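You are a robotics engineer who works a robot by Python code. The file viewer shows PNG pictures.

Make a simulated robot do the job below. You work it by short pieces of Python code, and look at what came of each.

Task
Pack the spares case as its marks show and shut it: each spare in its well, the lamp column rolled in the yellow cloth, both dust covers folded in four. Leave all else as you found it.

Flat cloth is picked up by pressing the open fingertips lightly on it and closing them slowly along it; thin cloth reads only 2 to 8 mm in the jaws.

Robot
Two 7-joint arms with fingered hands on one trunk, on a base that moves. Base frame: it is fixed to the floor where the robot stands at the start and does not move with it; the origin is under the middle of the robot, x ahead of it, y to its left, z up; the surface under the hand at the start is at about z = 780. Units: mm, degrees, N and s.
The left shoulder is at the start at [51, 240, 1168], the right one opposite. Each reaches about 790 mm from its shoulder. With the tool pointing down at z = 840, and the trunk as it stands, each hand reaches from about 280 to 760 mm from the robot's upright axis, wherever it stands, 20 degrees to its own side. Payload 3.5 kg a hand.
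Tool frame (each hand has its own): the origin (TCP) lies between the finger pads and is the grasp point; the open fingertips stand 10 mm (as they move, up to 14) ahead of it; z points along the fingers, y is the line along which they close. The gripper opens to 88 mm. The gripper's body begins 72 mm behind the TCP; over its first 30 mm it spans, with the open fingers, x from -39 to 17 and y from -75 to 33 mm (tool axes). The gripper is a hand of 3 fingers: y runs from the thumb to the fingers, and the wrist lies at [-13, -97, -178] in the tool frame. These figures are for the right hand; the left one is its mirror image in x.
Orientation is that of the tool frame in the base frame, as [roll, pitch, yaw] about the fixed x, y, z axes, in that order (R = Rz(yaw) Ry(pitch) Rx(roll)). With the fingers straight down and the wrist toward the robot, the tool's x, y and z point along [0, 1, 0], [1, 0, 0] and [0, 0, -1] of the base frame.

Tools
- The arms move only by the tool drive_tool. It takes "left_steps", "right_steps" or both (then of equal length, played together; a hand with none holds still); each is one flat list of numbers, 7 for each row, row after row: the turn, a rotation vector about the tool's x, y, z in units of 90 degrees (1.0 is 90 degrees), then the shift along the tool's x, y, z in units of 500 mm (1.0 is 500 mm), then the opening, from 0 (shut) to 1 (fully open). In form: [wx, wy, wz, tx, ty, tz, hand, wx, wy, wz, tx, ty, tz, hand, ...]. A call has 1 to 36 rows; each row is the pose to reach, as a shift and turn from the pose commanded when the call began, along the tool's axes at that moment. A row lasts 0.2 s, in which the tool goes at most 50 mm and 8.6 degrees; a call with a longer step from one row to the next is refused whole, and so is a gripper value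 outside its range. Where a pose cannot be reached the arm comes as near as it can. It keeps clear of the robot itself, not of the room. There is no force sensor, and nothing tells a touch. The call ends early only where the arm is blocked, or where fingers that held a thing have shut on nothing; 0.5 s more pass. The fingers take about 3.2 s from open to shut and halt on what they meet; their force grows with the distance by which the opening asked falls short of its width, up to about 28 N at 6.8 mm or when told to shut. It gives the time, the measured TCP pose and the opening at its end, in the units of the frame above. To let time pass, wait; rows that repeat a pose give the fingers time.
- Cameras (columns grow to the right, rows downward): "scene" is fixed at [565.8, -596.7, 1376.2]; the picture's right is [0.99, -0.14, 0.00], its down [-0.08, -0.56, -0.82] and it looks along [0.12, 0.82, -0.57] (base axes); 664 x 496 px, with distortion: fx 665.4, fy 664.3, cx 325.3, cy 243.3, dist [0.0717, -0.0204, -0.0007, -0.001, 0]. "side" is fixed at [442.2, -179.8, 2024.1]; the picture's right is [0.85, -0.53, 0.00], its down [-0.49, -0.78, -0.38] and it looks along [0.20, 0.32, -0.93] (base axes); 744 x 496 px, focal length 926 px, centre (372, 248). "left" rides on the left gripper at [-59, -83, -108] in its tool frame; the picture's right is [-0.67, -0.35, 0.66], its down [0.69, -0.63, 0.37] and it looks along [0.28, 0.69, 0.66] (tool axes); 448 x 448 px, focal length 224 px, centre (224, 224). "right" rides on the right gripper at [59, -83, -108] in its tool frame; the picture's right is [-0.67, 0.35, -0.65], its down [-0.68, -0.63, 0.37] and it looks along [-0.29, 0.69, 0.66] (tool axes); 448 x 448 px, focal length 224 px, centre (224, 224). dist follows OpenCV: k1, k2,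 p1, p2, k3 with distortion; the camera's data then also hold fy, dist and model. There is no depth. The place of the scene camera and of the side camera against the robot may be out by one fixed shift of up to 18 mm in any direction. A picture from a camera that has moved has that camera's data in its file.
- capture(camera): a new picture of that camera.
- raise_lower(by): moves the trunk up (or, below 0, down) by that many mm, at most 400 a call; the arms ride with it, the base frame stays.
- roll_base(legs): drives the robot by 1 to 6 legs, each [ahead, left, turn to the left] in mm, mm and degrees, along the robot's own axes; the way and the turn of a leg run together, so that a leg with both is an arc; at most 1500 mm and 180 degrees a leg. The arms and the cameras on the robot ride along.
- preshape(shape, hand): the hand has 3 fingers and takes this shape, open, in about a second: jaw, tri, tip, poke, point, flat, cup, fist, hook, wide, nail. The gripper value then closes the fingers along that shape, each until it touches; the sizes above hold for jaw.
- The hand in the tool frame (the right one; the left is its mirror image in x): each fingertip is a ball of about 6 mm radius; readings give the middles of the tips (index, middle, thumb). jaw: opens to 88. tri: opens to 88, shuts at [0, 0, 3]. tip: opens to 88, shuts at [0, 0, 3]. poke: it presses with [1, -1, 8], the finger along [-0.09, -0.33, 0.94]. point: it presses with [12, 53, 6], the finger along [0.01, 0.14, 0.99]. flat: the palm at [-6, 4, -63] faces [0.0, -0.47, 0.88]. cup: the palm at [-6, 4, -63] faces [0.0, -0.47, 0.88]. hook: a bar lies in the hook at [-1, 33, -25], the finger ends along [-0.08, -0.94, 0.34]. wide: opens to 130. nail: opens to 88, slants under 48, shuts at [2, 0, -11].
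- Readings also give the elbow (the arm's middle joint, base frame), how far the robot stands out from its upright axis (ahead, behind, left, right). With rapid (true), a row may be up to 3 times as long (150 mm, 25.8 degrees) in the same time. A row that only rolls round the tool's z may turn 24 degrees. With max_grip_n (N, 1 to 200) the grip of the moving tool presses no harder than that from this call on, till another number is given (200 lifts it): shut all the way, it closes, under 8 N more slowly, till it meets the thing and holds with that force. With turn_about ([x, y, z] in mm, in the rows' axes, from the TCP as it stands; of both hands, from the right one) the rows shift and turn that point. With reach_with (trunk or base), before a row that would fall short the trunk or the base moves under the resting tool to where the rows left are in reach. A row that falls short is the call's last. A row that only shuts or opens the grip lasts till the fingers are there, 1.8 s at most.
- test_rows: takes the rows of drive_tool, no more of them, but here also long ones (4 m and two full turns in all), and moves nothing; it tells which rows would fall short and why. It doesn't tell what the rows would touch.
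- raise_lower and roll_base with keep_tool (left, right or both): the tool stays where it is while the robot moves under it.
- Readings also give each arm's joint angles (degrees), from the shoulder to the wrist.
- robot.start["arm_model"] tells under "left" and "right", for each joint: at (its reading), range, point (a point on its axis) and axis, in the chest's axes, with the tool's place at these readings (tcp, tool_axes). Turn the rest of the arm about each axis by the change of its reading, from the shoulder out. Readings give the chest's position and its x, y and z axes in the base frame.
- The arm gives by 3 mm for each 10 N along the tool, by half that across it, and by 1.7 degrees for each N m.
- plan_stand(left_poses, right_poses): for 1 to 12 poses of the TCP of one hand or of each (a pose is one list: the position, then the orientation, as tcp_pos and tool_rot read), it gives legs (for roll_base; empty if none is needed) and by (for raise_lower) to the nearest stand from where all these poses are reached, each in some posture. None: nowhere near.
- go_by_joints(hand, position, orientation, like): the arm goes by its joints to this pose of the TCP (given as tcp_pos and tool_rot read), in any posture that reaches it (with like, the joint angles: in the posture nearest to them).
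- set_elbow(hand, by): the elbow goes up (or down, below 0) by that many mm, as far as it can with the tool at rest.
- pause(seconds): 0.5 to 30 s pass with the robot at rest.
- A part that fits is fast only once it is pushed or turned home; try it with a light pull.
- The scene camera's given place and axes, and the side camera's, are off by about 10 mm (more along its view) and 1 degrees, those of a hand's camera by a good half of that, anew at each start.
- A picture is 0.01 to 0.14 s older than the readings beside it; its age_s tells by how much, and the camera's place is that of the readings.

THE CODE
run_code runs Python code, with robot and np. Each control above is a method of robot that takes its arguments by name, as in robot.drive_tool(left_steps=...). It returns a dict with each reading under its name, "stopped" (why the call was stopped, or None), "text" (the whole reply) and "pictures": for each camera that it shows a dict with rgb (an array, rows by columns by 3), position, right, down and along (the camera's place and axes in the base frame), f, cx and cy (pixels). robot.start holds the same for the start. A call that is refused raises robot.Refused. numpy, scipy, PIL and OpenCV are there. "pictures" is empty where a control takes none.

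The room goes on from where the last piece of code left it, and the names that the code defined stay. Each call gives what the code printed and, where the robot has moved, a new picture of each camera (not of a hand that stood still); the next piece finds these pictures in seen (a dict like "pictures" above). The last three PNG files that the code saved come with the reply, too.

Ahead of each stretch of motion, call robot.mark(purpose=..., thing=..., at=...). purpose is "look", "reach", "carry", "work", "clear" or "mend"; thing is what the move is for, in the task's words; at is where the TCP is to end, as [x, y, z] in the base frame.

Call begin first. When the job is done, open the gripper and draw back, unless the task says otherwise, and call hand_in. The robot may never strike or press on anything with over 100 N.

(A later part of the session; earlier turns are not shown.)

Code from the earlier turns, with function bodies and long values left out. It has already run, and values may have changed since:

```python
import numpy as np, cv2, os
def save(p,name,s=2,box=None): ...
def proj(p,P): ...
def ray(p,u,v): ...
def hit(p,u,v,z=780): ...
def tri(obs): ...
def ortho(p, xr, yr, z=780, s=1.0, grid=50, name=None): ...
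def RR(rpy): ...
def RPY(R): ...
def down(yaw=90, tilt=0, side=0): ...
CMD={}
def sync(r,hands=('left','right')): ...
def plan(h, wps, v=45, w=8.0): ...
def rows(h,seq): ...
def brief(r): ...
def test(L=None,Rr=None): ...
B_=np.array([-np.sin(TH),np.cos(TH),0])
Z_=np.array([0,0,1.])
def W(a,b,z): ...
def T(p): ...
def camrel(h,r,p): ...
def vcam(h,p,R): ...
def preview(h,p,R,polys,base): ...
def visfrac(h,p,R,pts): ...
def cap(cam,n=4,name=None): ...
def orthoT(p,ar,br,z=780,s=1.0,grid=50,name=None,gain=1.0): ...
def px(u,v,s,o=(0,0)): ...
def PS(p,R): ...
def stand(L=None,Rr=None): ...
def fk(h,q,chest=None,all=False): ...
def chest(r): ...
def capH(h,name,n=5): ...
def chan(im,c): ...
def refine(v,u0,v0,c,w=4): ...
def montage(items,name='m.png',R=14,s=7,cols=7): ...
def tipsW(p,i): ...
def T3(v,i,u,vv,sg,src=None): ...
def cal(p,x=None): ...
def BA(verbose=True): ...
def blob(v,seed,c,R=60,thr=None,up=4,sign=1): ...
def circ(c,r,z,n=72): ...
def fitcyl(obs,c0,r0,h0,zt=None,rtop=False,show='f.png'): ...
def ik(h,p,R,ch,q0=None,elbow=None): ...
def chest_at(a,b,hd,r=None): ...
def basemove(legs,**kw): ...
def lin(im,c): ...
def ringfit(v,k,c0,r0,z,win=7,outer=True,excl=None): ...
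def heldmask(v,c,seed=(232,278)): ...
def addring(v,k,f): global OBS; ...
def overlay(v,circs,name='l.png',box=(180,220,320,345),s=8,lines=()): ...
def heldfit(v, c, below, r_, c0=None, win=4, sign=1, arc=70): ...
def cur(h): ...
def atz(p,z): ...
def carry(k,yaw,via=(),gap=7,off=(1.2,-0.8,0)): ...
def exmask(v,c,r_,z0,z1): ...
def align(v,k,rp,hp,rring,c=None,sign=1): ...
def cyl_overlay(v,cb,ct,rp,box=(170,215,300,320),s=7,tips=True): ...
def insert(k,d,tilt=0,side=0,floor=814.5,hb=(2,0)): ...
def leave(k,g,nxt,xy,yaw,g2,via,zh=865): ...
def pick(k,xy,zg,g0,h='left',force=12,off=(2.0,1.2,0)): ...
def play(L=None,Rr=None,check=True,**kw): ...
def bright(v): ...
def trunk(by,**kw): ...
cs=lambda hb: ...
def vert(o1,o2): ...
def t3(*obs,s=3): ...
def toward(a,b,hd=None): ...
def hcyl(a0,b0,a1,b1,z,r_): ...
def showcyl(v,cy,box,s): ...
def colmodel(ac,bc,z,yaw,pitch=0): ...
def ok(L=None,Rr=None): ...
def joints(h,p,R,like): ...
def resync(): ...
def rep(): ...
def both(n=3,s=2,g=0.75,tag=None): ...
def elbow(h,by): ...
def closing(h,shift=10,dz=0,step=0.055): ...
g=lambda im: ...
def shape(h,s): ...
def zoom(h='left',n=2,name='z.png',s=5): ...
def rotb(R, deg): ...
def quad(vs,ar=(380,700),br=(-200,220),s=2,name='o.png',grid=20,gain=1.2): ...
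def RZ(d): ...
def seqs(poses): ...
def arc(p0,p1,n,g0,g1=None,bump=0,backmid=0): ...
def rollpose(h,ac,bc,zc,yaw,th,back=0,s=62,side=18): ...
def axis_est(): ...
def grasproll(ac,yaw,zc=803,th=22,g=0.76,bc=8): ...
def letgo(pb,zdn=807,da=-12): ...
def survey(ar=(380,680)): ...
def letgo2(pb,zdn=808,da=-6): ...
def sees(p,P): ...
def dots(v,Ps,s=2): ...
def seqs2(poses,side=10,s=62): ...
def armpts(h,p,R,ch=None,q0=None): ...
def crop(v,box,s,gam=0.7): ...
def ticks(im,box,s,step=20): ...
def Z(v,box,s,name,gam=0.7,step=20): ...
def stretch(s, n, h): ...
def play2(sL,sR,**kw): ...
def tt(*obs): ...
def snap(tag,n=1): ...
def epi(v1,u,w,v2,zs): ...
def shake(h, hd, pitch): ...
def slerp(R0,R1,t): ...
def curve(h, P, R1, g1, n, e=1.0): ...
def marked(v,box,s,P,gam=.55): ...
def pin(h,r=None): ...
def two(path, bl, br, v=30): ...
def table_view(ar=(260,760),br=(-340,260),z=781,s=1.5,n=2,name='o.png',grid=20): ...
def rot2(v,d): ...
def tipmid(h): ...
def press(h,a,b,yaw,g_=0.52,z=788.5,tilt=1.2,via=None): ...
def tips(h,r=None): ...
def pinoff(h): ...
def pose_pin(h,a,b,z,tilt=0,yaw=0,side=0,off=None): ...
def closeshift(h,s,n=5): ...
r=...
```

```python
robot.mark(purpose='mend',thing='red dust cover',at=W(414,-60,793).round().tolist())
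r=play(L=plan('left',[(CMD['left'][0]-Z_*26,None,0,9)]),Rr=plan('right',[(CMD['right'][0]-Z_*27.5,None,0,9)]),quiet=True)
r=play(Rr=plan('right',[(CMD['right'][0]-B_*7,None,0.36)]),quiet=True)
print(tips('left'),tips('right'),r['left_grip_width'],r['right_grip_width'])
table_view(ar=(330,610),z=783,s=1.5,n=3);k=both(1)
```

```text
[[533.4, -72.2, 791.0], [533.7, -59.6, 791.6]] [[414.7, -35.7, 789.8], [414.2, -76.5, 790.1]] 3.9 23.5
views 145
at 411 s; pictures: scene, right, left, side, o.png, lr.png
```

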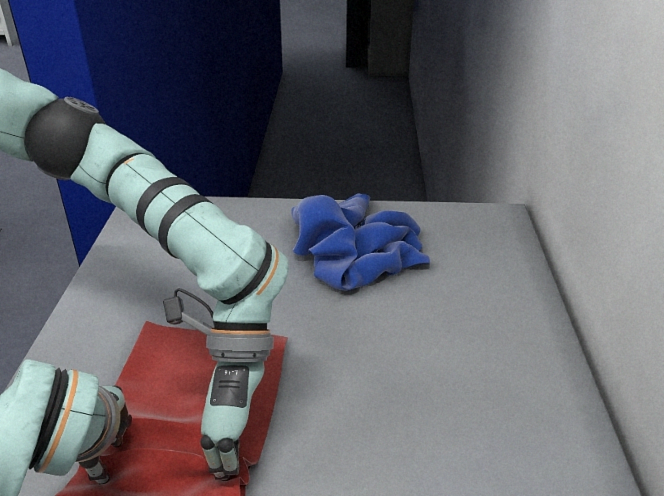

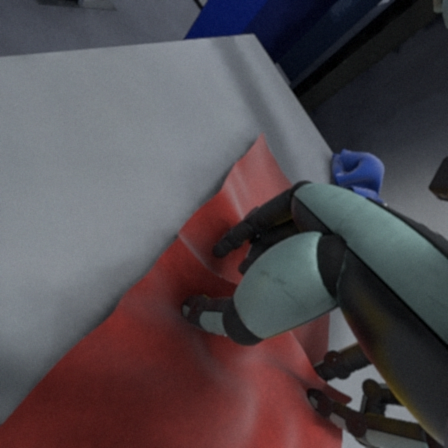

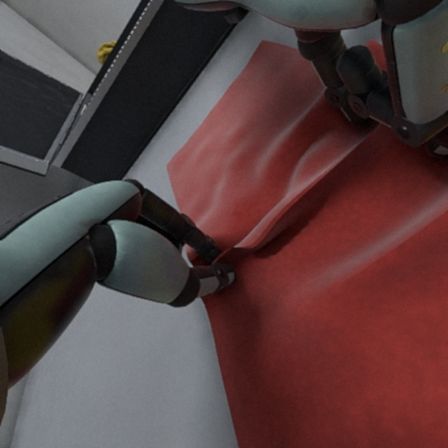

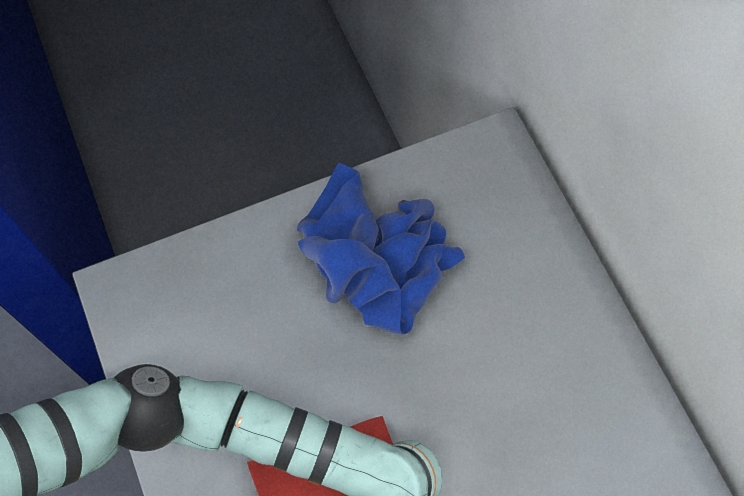

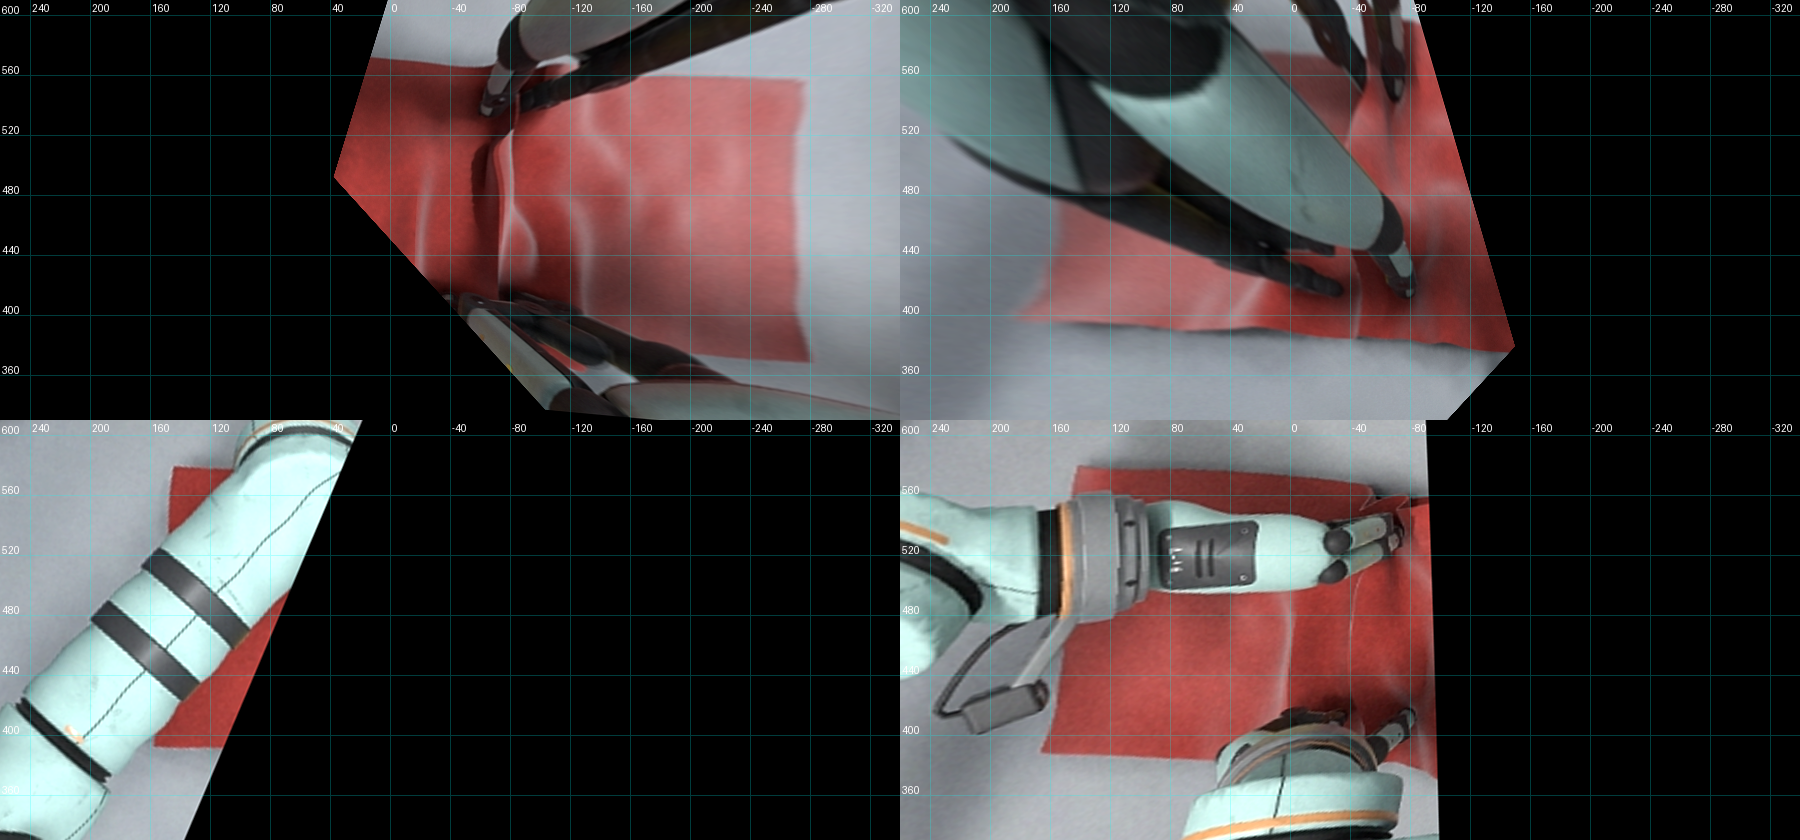

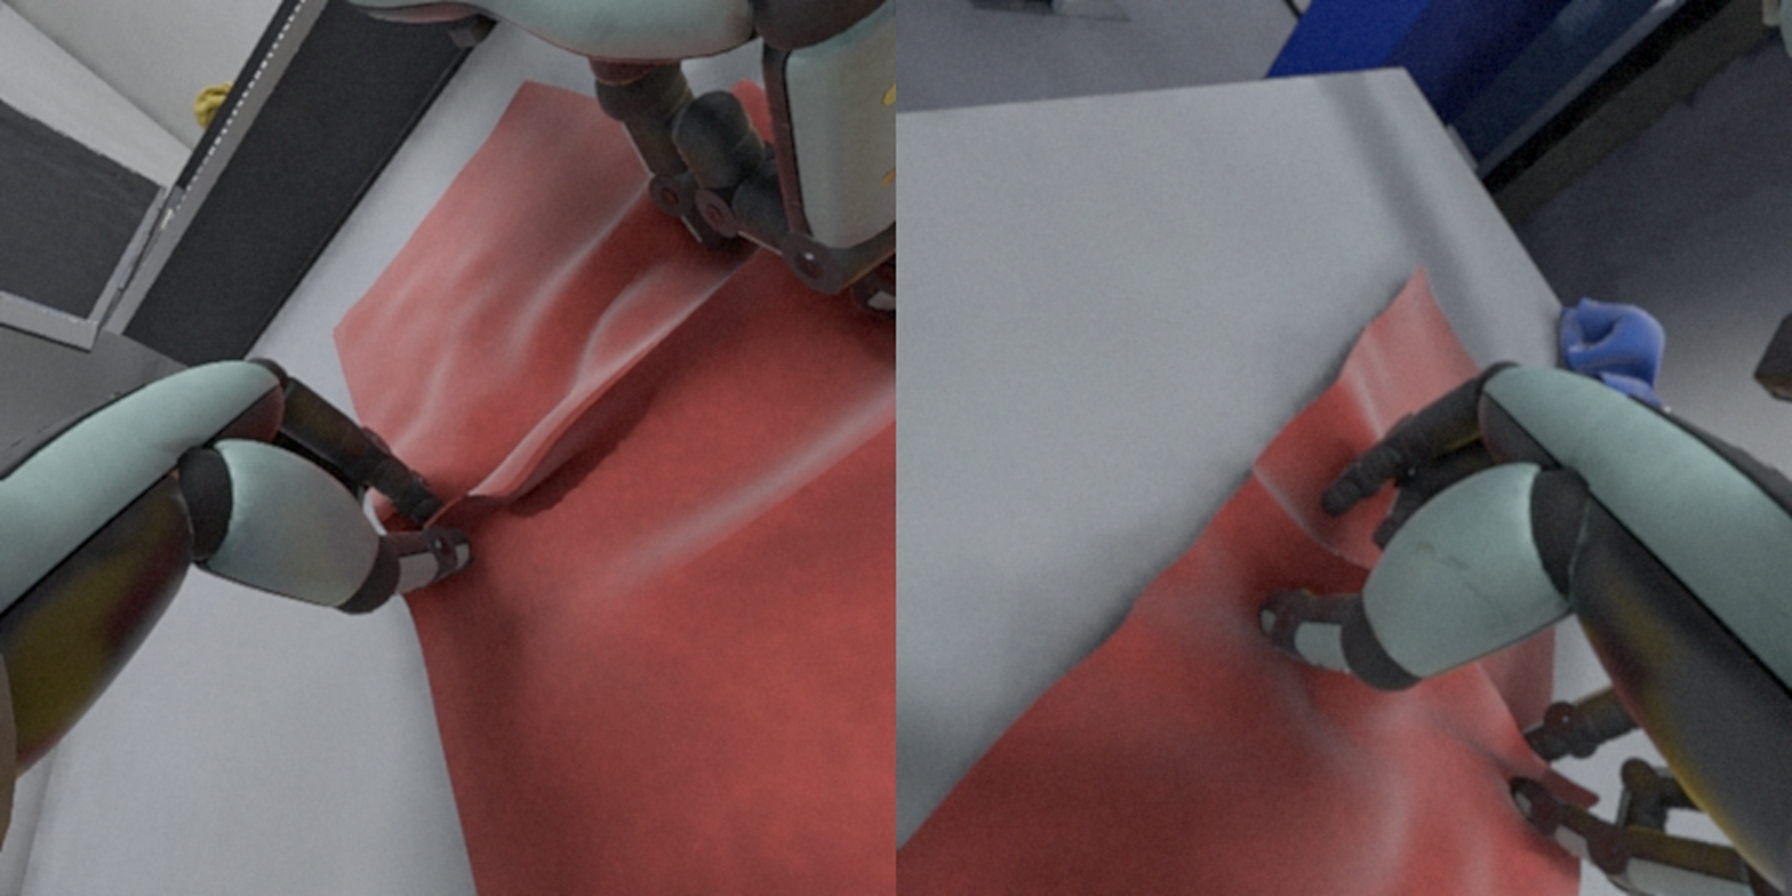

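```python
p,R,_=CMD['right'];t=T(p);print(t)
r=play(Rr=plan('right',[(W(t[0],t[1]-5,794),None,0.3,6),(W(t[0],t[1]-5,789.3),None,0.3,3)]),quiet=True);print(tips('right'))
r=play(Rr=plan('right',[(None,None,0)]*2),max_grip_n=15,quiet=True);print(tips('right'),r['right_grip_width'])
robot.mark(purpose='work',thing='red dust cover',at=W(536,-56,1040).round().tolist())
bl=T(pin('left'));br=T(pin('right'));print(bl,br)
sL=plan('left',[(*pose_pin('left',bl[0],bl[1],800,1.2,-90),0,4),(*pose_pin('left',bl[0],-62,870,1.2,-90),0,16)])
sR=plan('right',[(*pose_pin('right',br[0],br[1],798,1.2,90),0,5),(*pose_pin('right',br[0],-62,868,1.2,90),0,16)])
r=play2(sL,sR,quiet=True);print(tips('left'),tips('right'),r['left_grip_width'],r['right_grip_width'])
table_view(ar=(330,610),z=783,s=1.5,n=3);k=both(1)
```

```text
[413.45 -57.   793.7 ]
[[413.6, -43.7, 788.1], [413.4, -79.4, 788.7]]
[[410.9, -59.0, 788.3], [412.8, -69.6, 788.9]] 0.0
[533.33 -65.81 791.43] [411.83 -64.31 788.58]
[[533.5, -68.8, 868.7], [533.7, -56.2, 869.3]] [[411.6, -56.5, 867.2], [413.5, -67.1, 867.9]] 3.9 0.0
views 146
at 418 s; pictures: scene, right, left, side, o.png, lr.png
```

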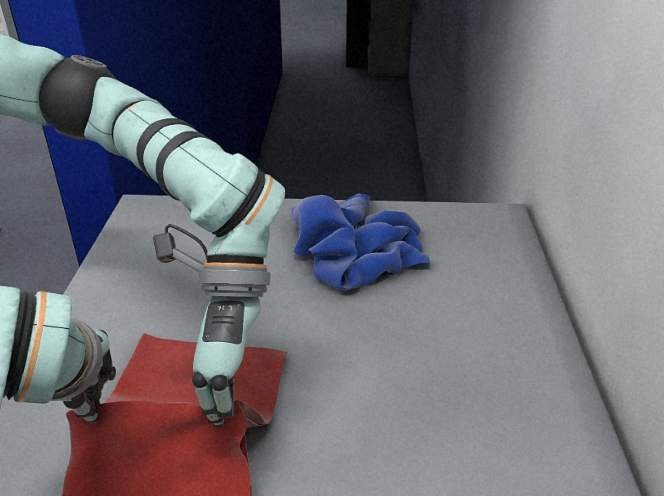

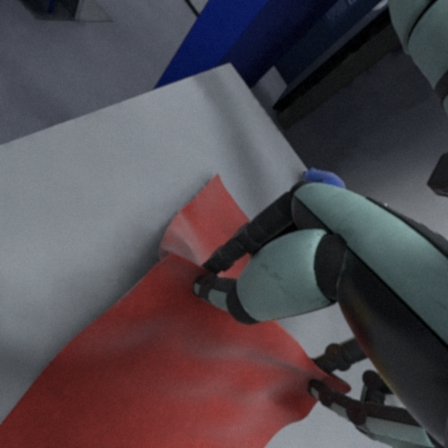

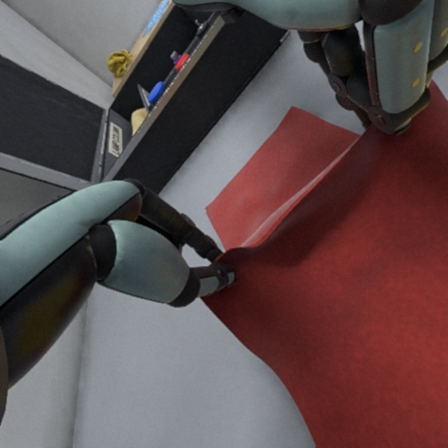

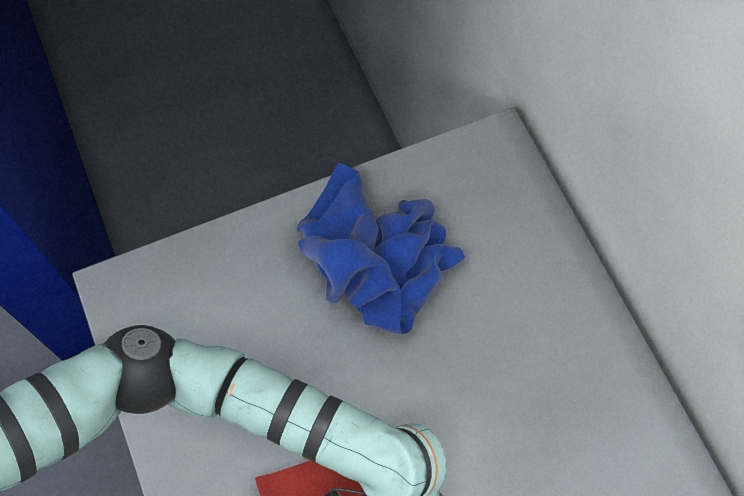

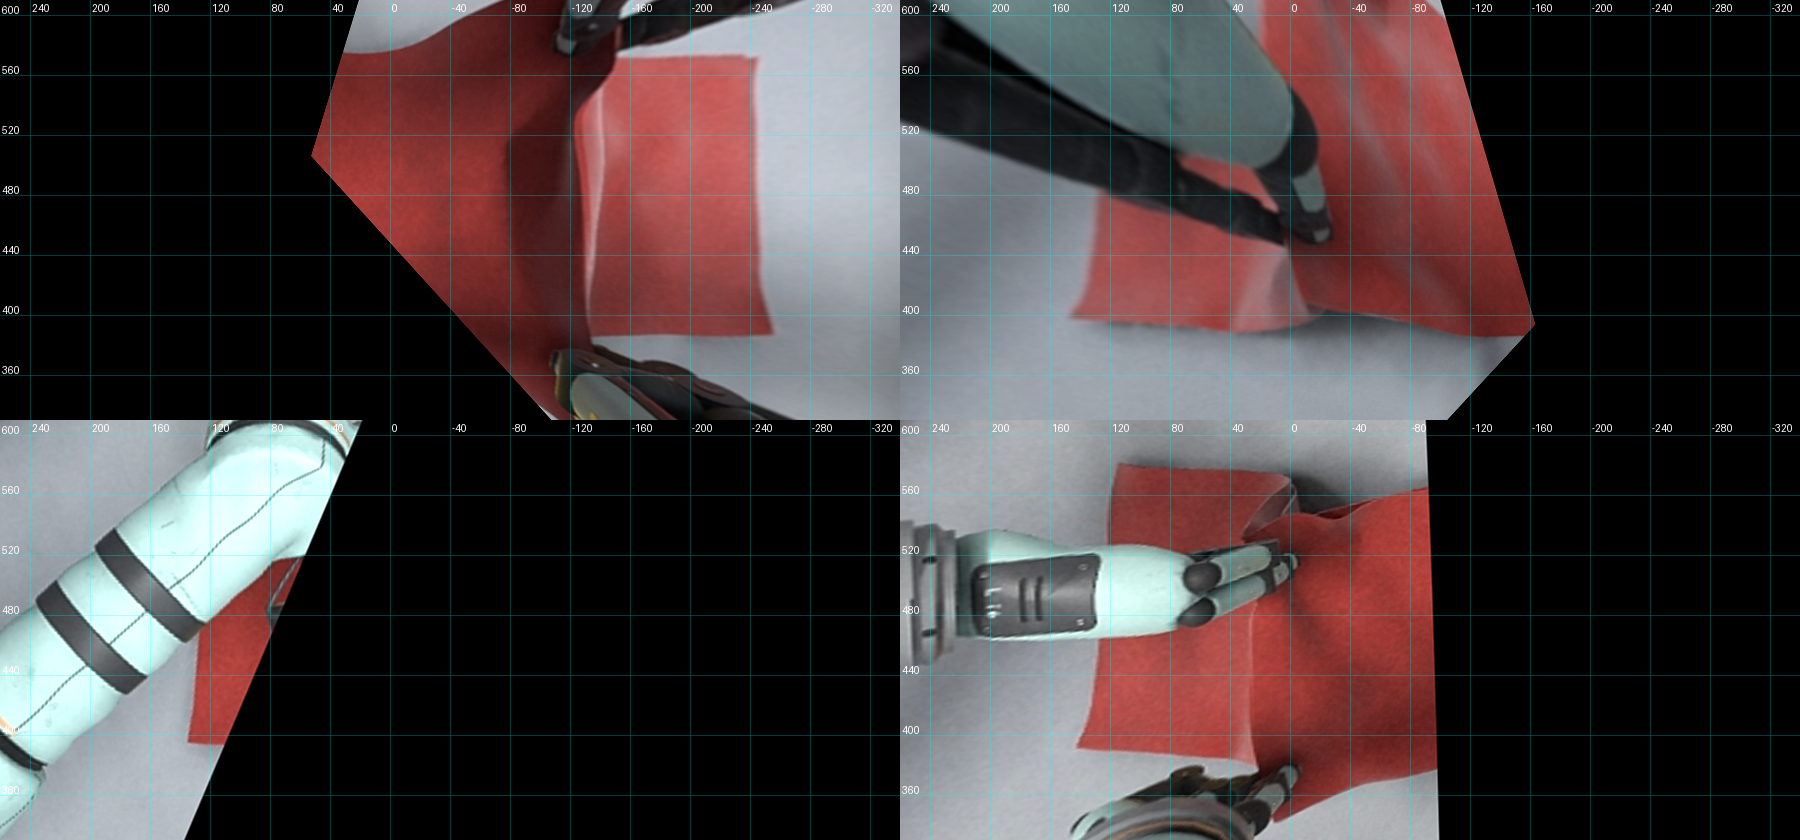

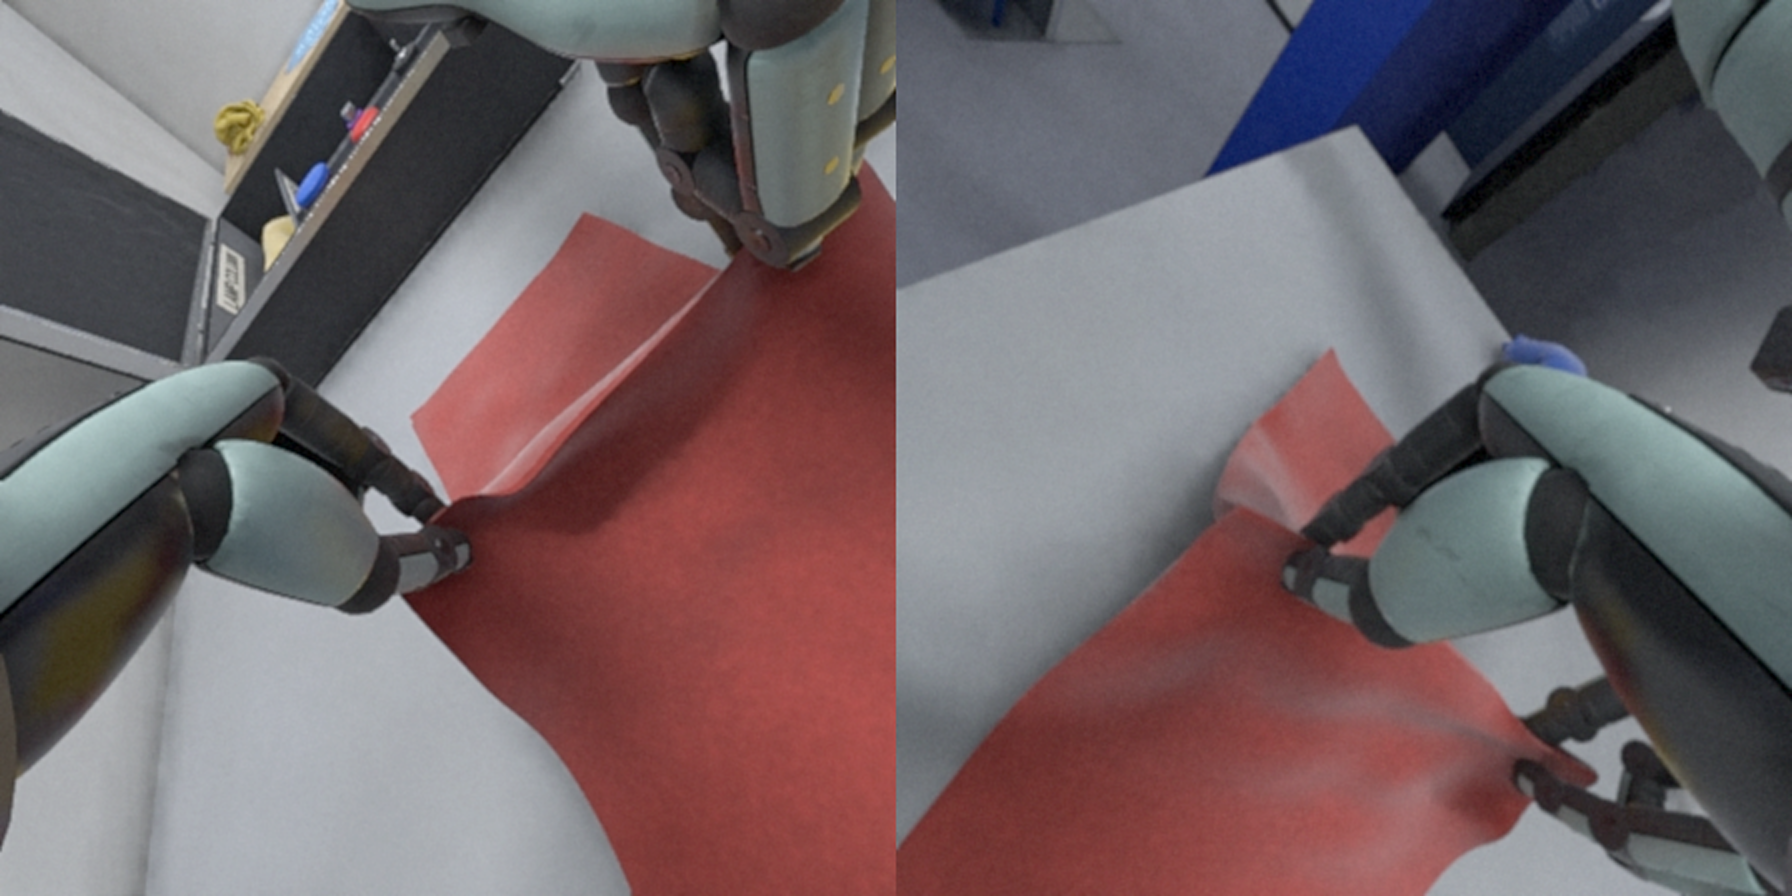

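```python
print([T(hit(cal('r5'),u,w,0)).round().tolist() for u,w in((192,400),(205,350),(215,300),(186,445))])
print([T(hit(cal('r5'),u,w,780)).round().tolist() for u,w in((252,440),(267,350),(286,228))],[T(hit(cal('r2'),u,w,780)).round().tolist() for u,w in((257,445),(270,335))])
def opp(path,an,af,dbf=0,tl=0,dzf=0):
    # path rows: (b,z[,v[,da[,lean]]]); left holds the far pinch, right the near one
    L=[];Rr=[]
    for p in path:
        v=p[2] if len(p)>2 else 30;da=p[3] if len(p)>3 else 0;ln=p[4] if len(p)>4 else 0
        L.append((*pose_pin('left',af+da,p[0]+dbf,p[1]+dzf,1.2-ln,-90),0,v));Rr.append((*pose_pin('right',an+da,p[0],p[1],1.2+ln,90),0,v))
    L,Rr=plan('left',L),plan('right',Rr);n=max(len(L),len(Rr));return stretch(L,n,'left'),stretch(Rr,n,'right')
an,af=412,534.5
for z in (1100,1135,1150):
    sL,sR=opp([(-62,1000,25),(-62,z,30)],an,af);print(z,ok(L=sL,Rr=sR))
```

```text
[[-898.0, -2901.0, 0.0], [-433.0, -2931.0, 0.0], [96.0, -2882.0, 0.0], [-1325.0, -3013.0, 0.0]]
[[-642.0, -2231.0, 780.0], [-108.0, -2237.0, 780.0], [808.0, -2190.0, 780.0]] [[-211.0, -2229.0, 780.0], [409.0, -2155.0, 780.0]]
1100 True
1135 True
1150 True
at 418 s; pictures: scene, side
```

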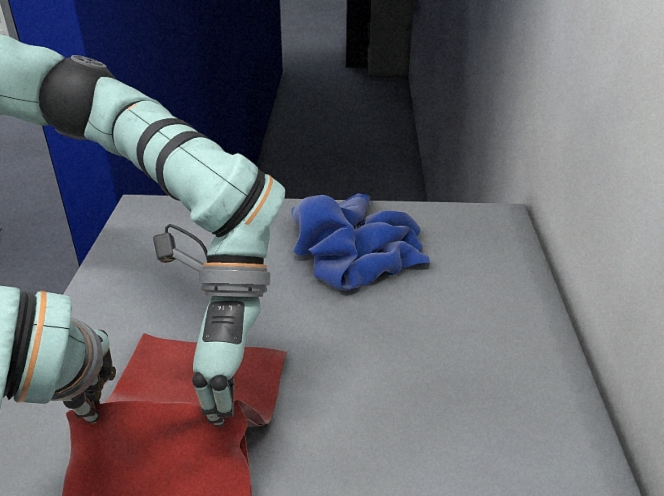

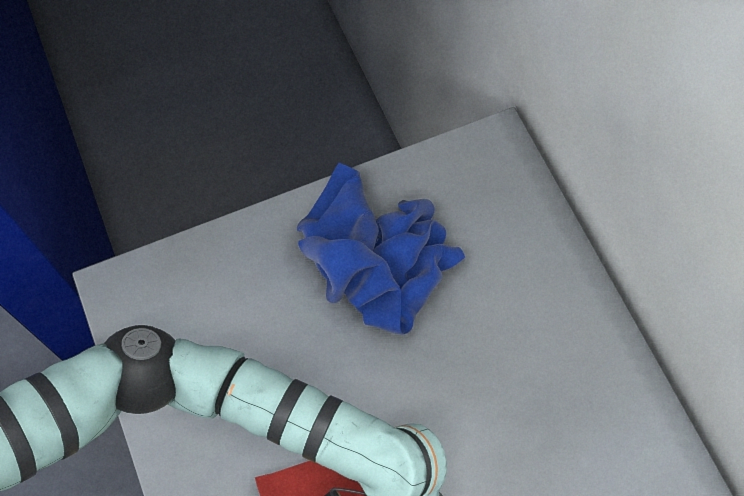

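```python
robot.mark(purpose='carry',thing='red dust cover',at=W(496,-685,805).round().tolist())
sL,sR=opp([(-62,1000,25),(-62,1148,30,-20)],an,af,dzf=-4)
r=play(L=sL,Rr=sR);print(tips('left'),tips('right'),T(np.array(r['left_elbow'])).round(),T(np.array(r['right_elbow'])).round())
k=both(1)
```

```text
t=421.5 stop=None
 left: [498.9, -146.1, 1146.8] [178.5, 0.1, -9.7] w=3.9 el=[391.0, 187.0, 1225.0] q=[92.0, 42.9, -52.7, 80.8, 138.5, -92.5, -4.2]
 right: [378.7, -122.3, 1150.6] [178.7, 0.0, 170.4] w=0.0 el=[274.0, -484.0, 1256.0] q=[97.0, 48.7, -57.9, 109.6, 129.9, -76.7, 16.4]
 base=[-4.6, -89.5, -8.9] chest=[1.4, -87.3, 1181.4] trunk=[-258.0, 197.0]
[[513.9, -67.3, 1143.5], [514.2, -54.7, 1144.1]] [[391.0, -55.8, 1147.5], [392.9, -66.5, 1148.1]] [ 355.  249. 1225.] [ 350. -432. 1256.]
views 147
at 422 s; pictures: scene, right, left, side, lr.png
```

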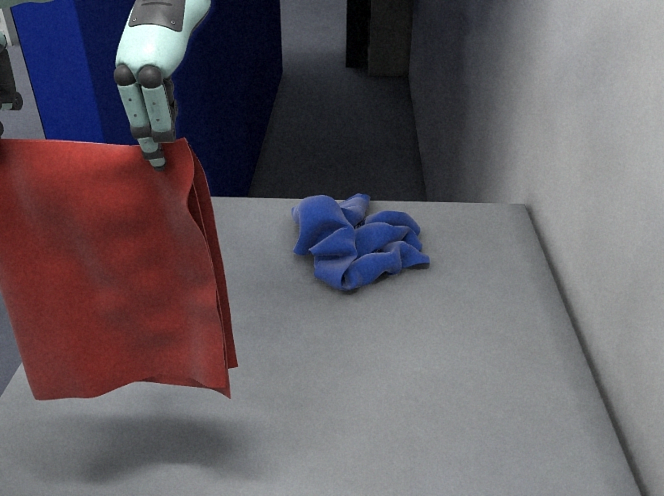

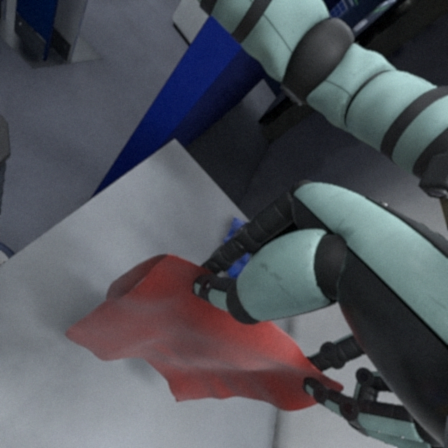

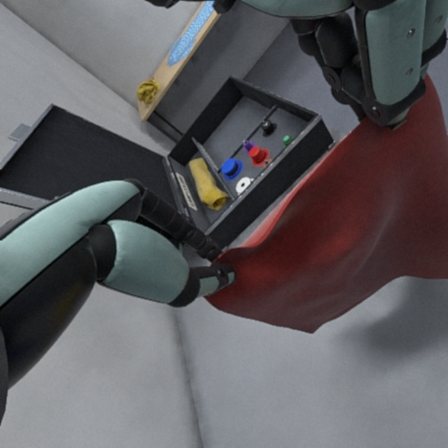

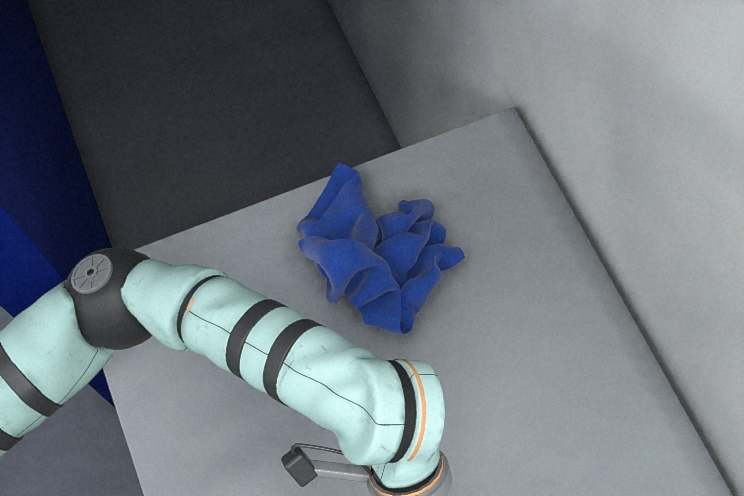

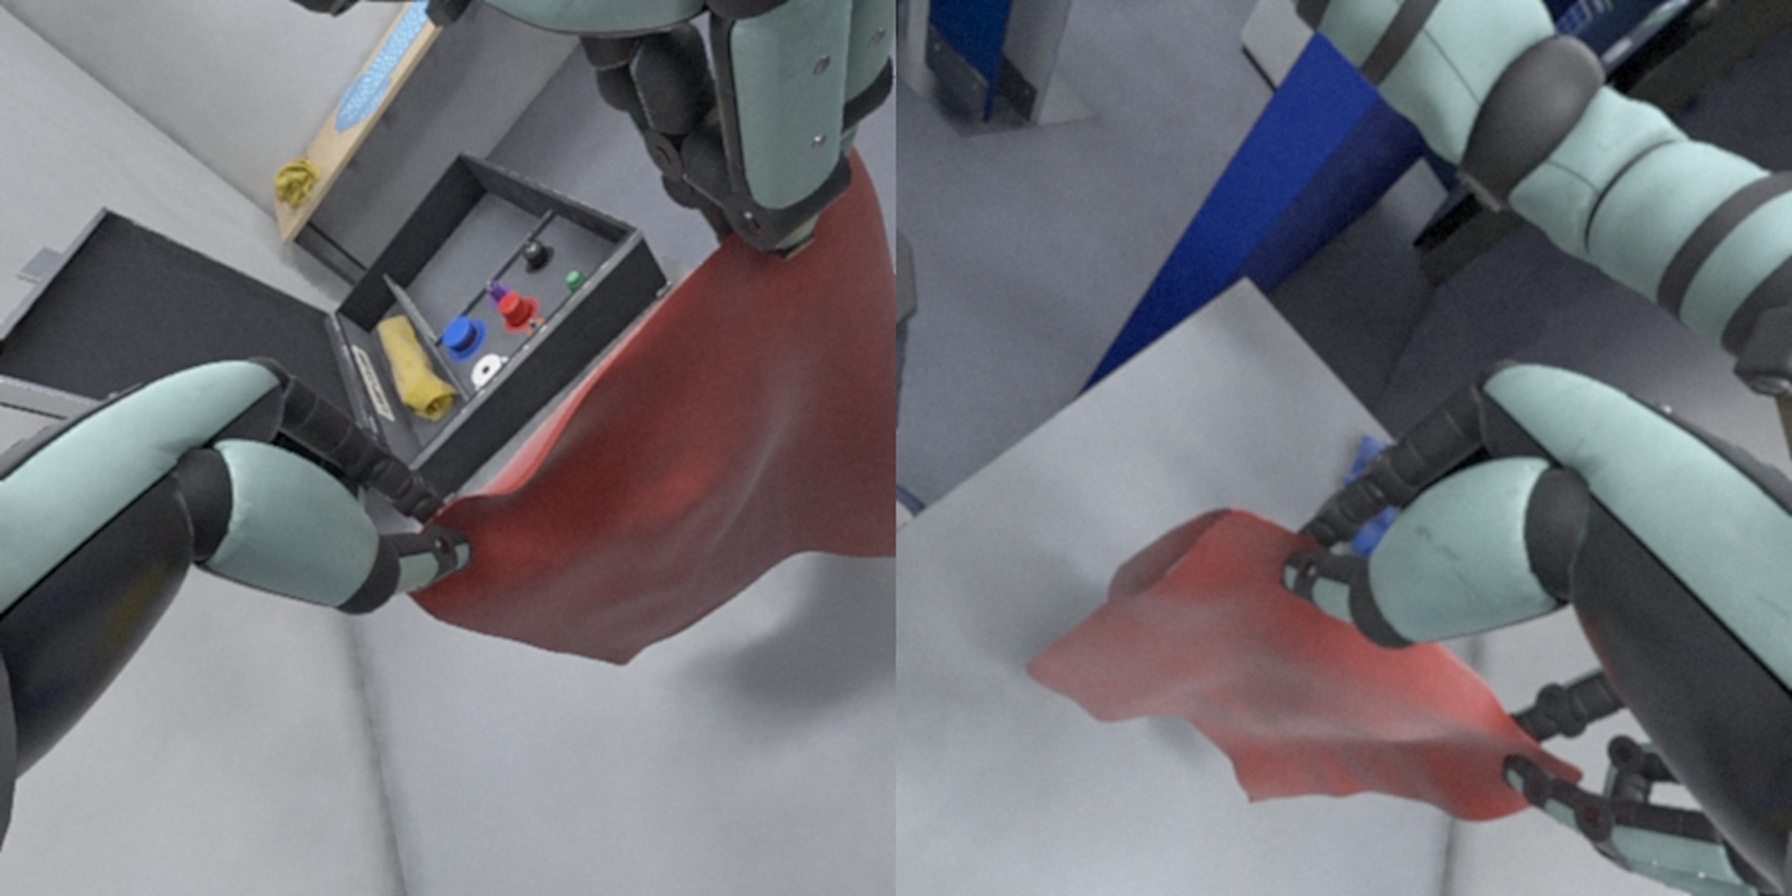

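```python
r=basemove(toward(-5,-790));print(T(np.array(r['robot x, y, heading'][:2]+[0])),tips('left'),tips('right'),T(np.array(r['left_elbow'])).round(),T(np.array(r['right_elbow'])).round())
k=both(2)
quad(((f'l{k}',886),(f'r{k}',886),(f'l{k}',788),(f'r{k}',788)),ar=(250,620),br=(-1020,-560),s=1.8,gain=1.6)
```

```text
t=426.2 stop=None
 left: [363.9, -858.5, 1146.5] [178.5, 0.1, -9.8] w=3.9 el=[257.0, -525.0, 1225.0] q=[92.0, 42.9, -52.7, 80.9, 138.4, -92.5, -4.2]
 right: [243.4, -834.2, 1150.8] [178.8, -0.1, 170.3] w=0.0 el=[139.0, -1195.0, 1257.0] q=[97.2, 48.6, -58.0, 109.5, 130.1, -76.9, 16.6]
 base=[-136.2, -800.3, -8.8] chest=[-133.4, -799.0, 1181.4] trunk=[-257.0, 197.0]
[  -2.24 -811.8     0.  ] [[498.4, -792.2, 1143.2], [498.6, -779.6, 1143.8]] [[375.0, -780.3, 1147.7], [376.9, -790.9, 1148.3]] [ 340. -475. 1225.] [  334. -1156.  1257.]
views 148
at 427 s; pictures: scene, right, left, side, lr.png, o.png
```

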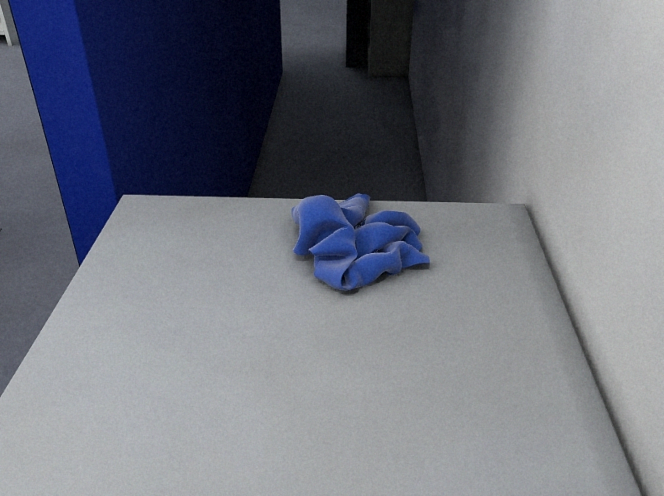

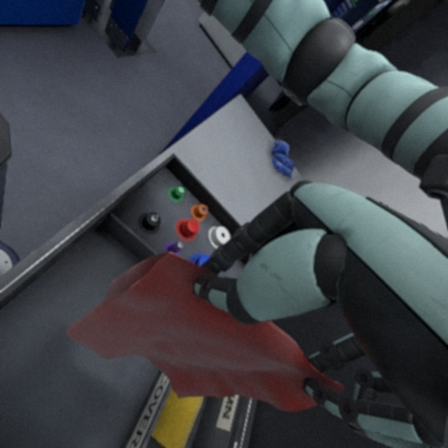

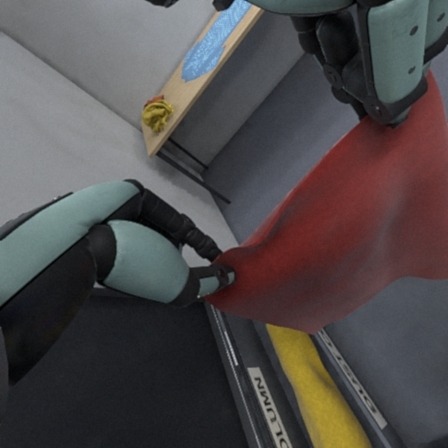

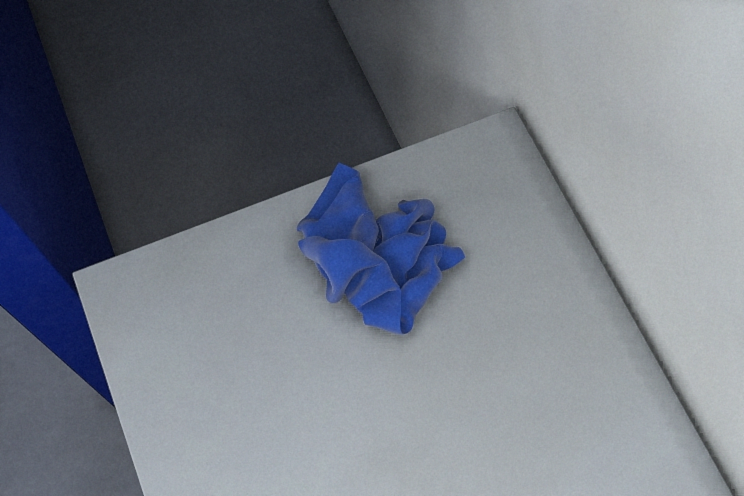

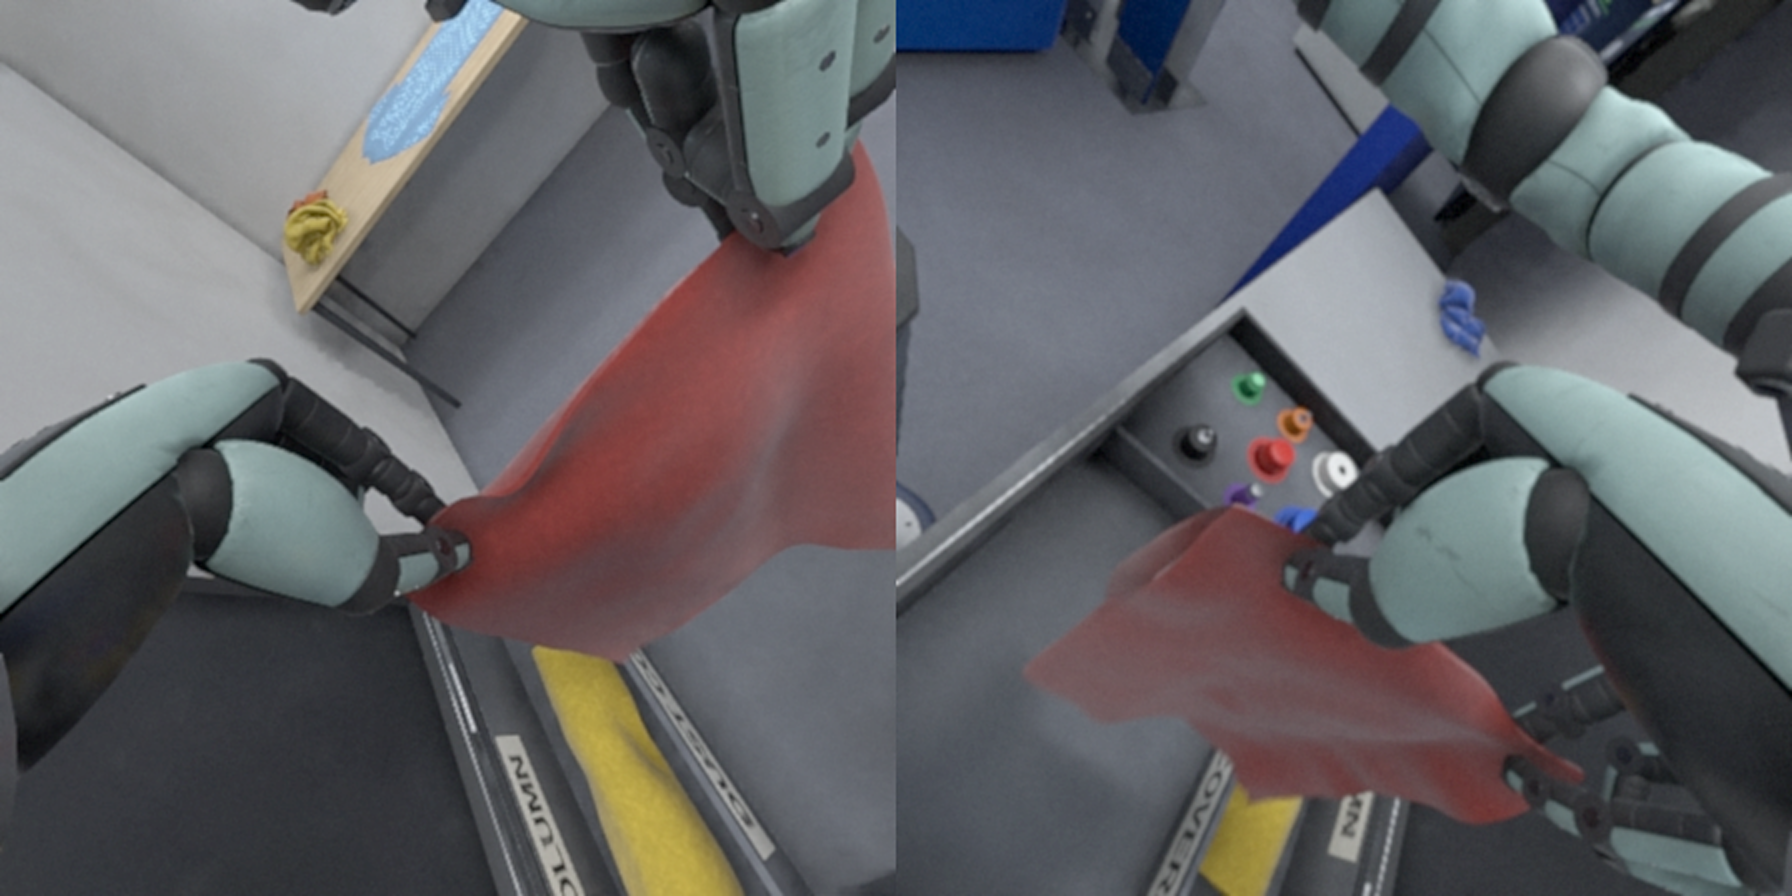

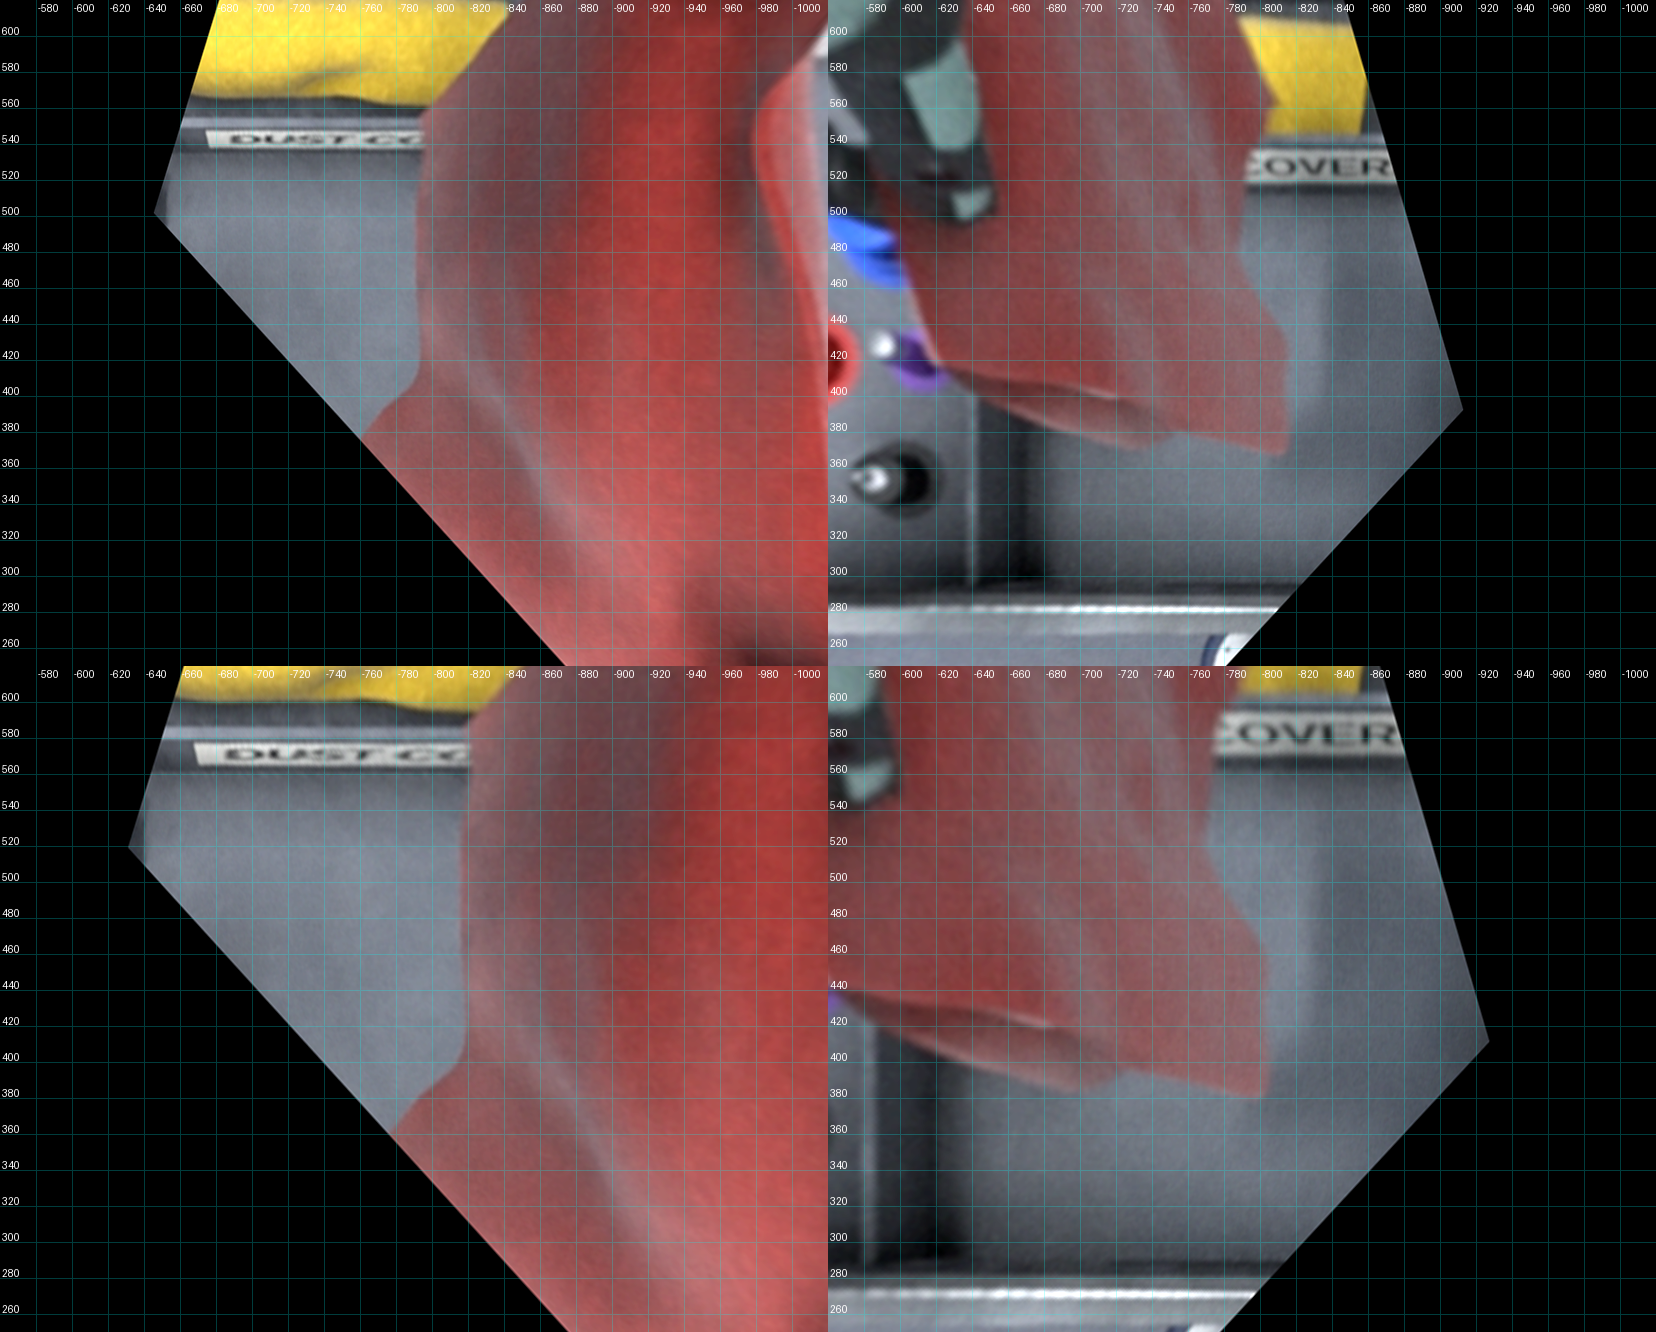

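```python
an,af=366,488.5
p1=[(-880,1095,24),(-926,1030,20),(-905,1014,12),(-860,1001,14),(-815,965,18,0,3)]
p2=[(-760,900,20,0,6),(-705,832,18,0,8),(-683,805,12,0,8)]
sL,sR=opp(p1+p2,an,af,dzf=-3,dbf=-2);print(ok(L=sL,Rr=sR))
sL,sR=opp(p1,an,af,dzf=-4)
r=play(L=sL,Rr=sR);print(tips('left'),tips('right'),T(np.array(r['left_elbow'])).round(),T(np.array(r['right_elbow'])).round())
k=both(2)
```

```text
True
t=433.9 stop=None
 left: [349.8, -885.7, 964.1] [-178.1, 0.1, -9.6] w=3.9 el=[252.0, -538.0, 1125.0] q=[75.7, 34.7, -59.4, 84.7, 115.5, -77.3, -10.3]
 right: [229.4, -861.0, 968.4] [175.7, 0.2, 170.5] w=0.0 el=[107.0, -1234.0, 1122.0] q=[68.7, 49.1, -61.7, 119.6, 101.4, -63.4, 7.5]
 base=[-136.2, -800.2, -8.8] chest=[-133.3, -798.6, 1181.4] trunk=[-257.0, 197.0]
[[489.0, -821.2, 960.5], [489.2, -808.6, 961.8]] [[365.7, -808.9, 965.4], [367.6, -819.5, 965.5]] [ 337. -489. 1125.] [  309. -1199.  1122.]
views 149
at 434 s; pictures: scene, right, left, side, lr.png
```

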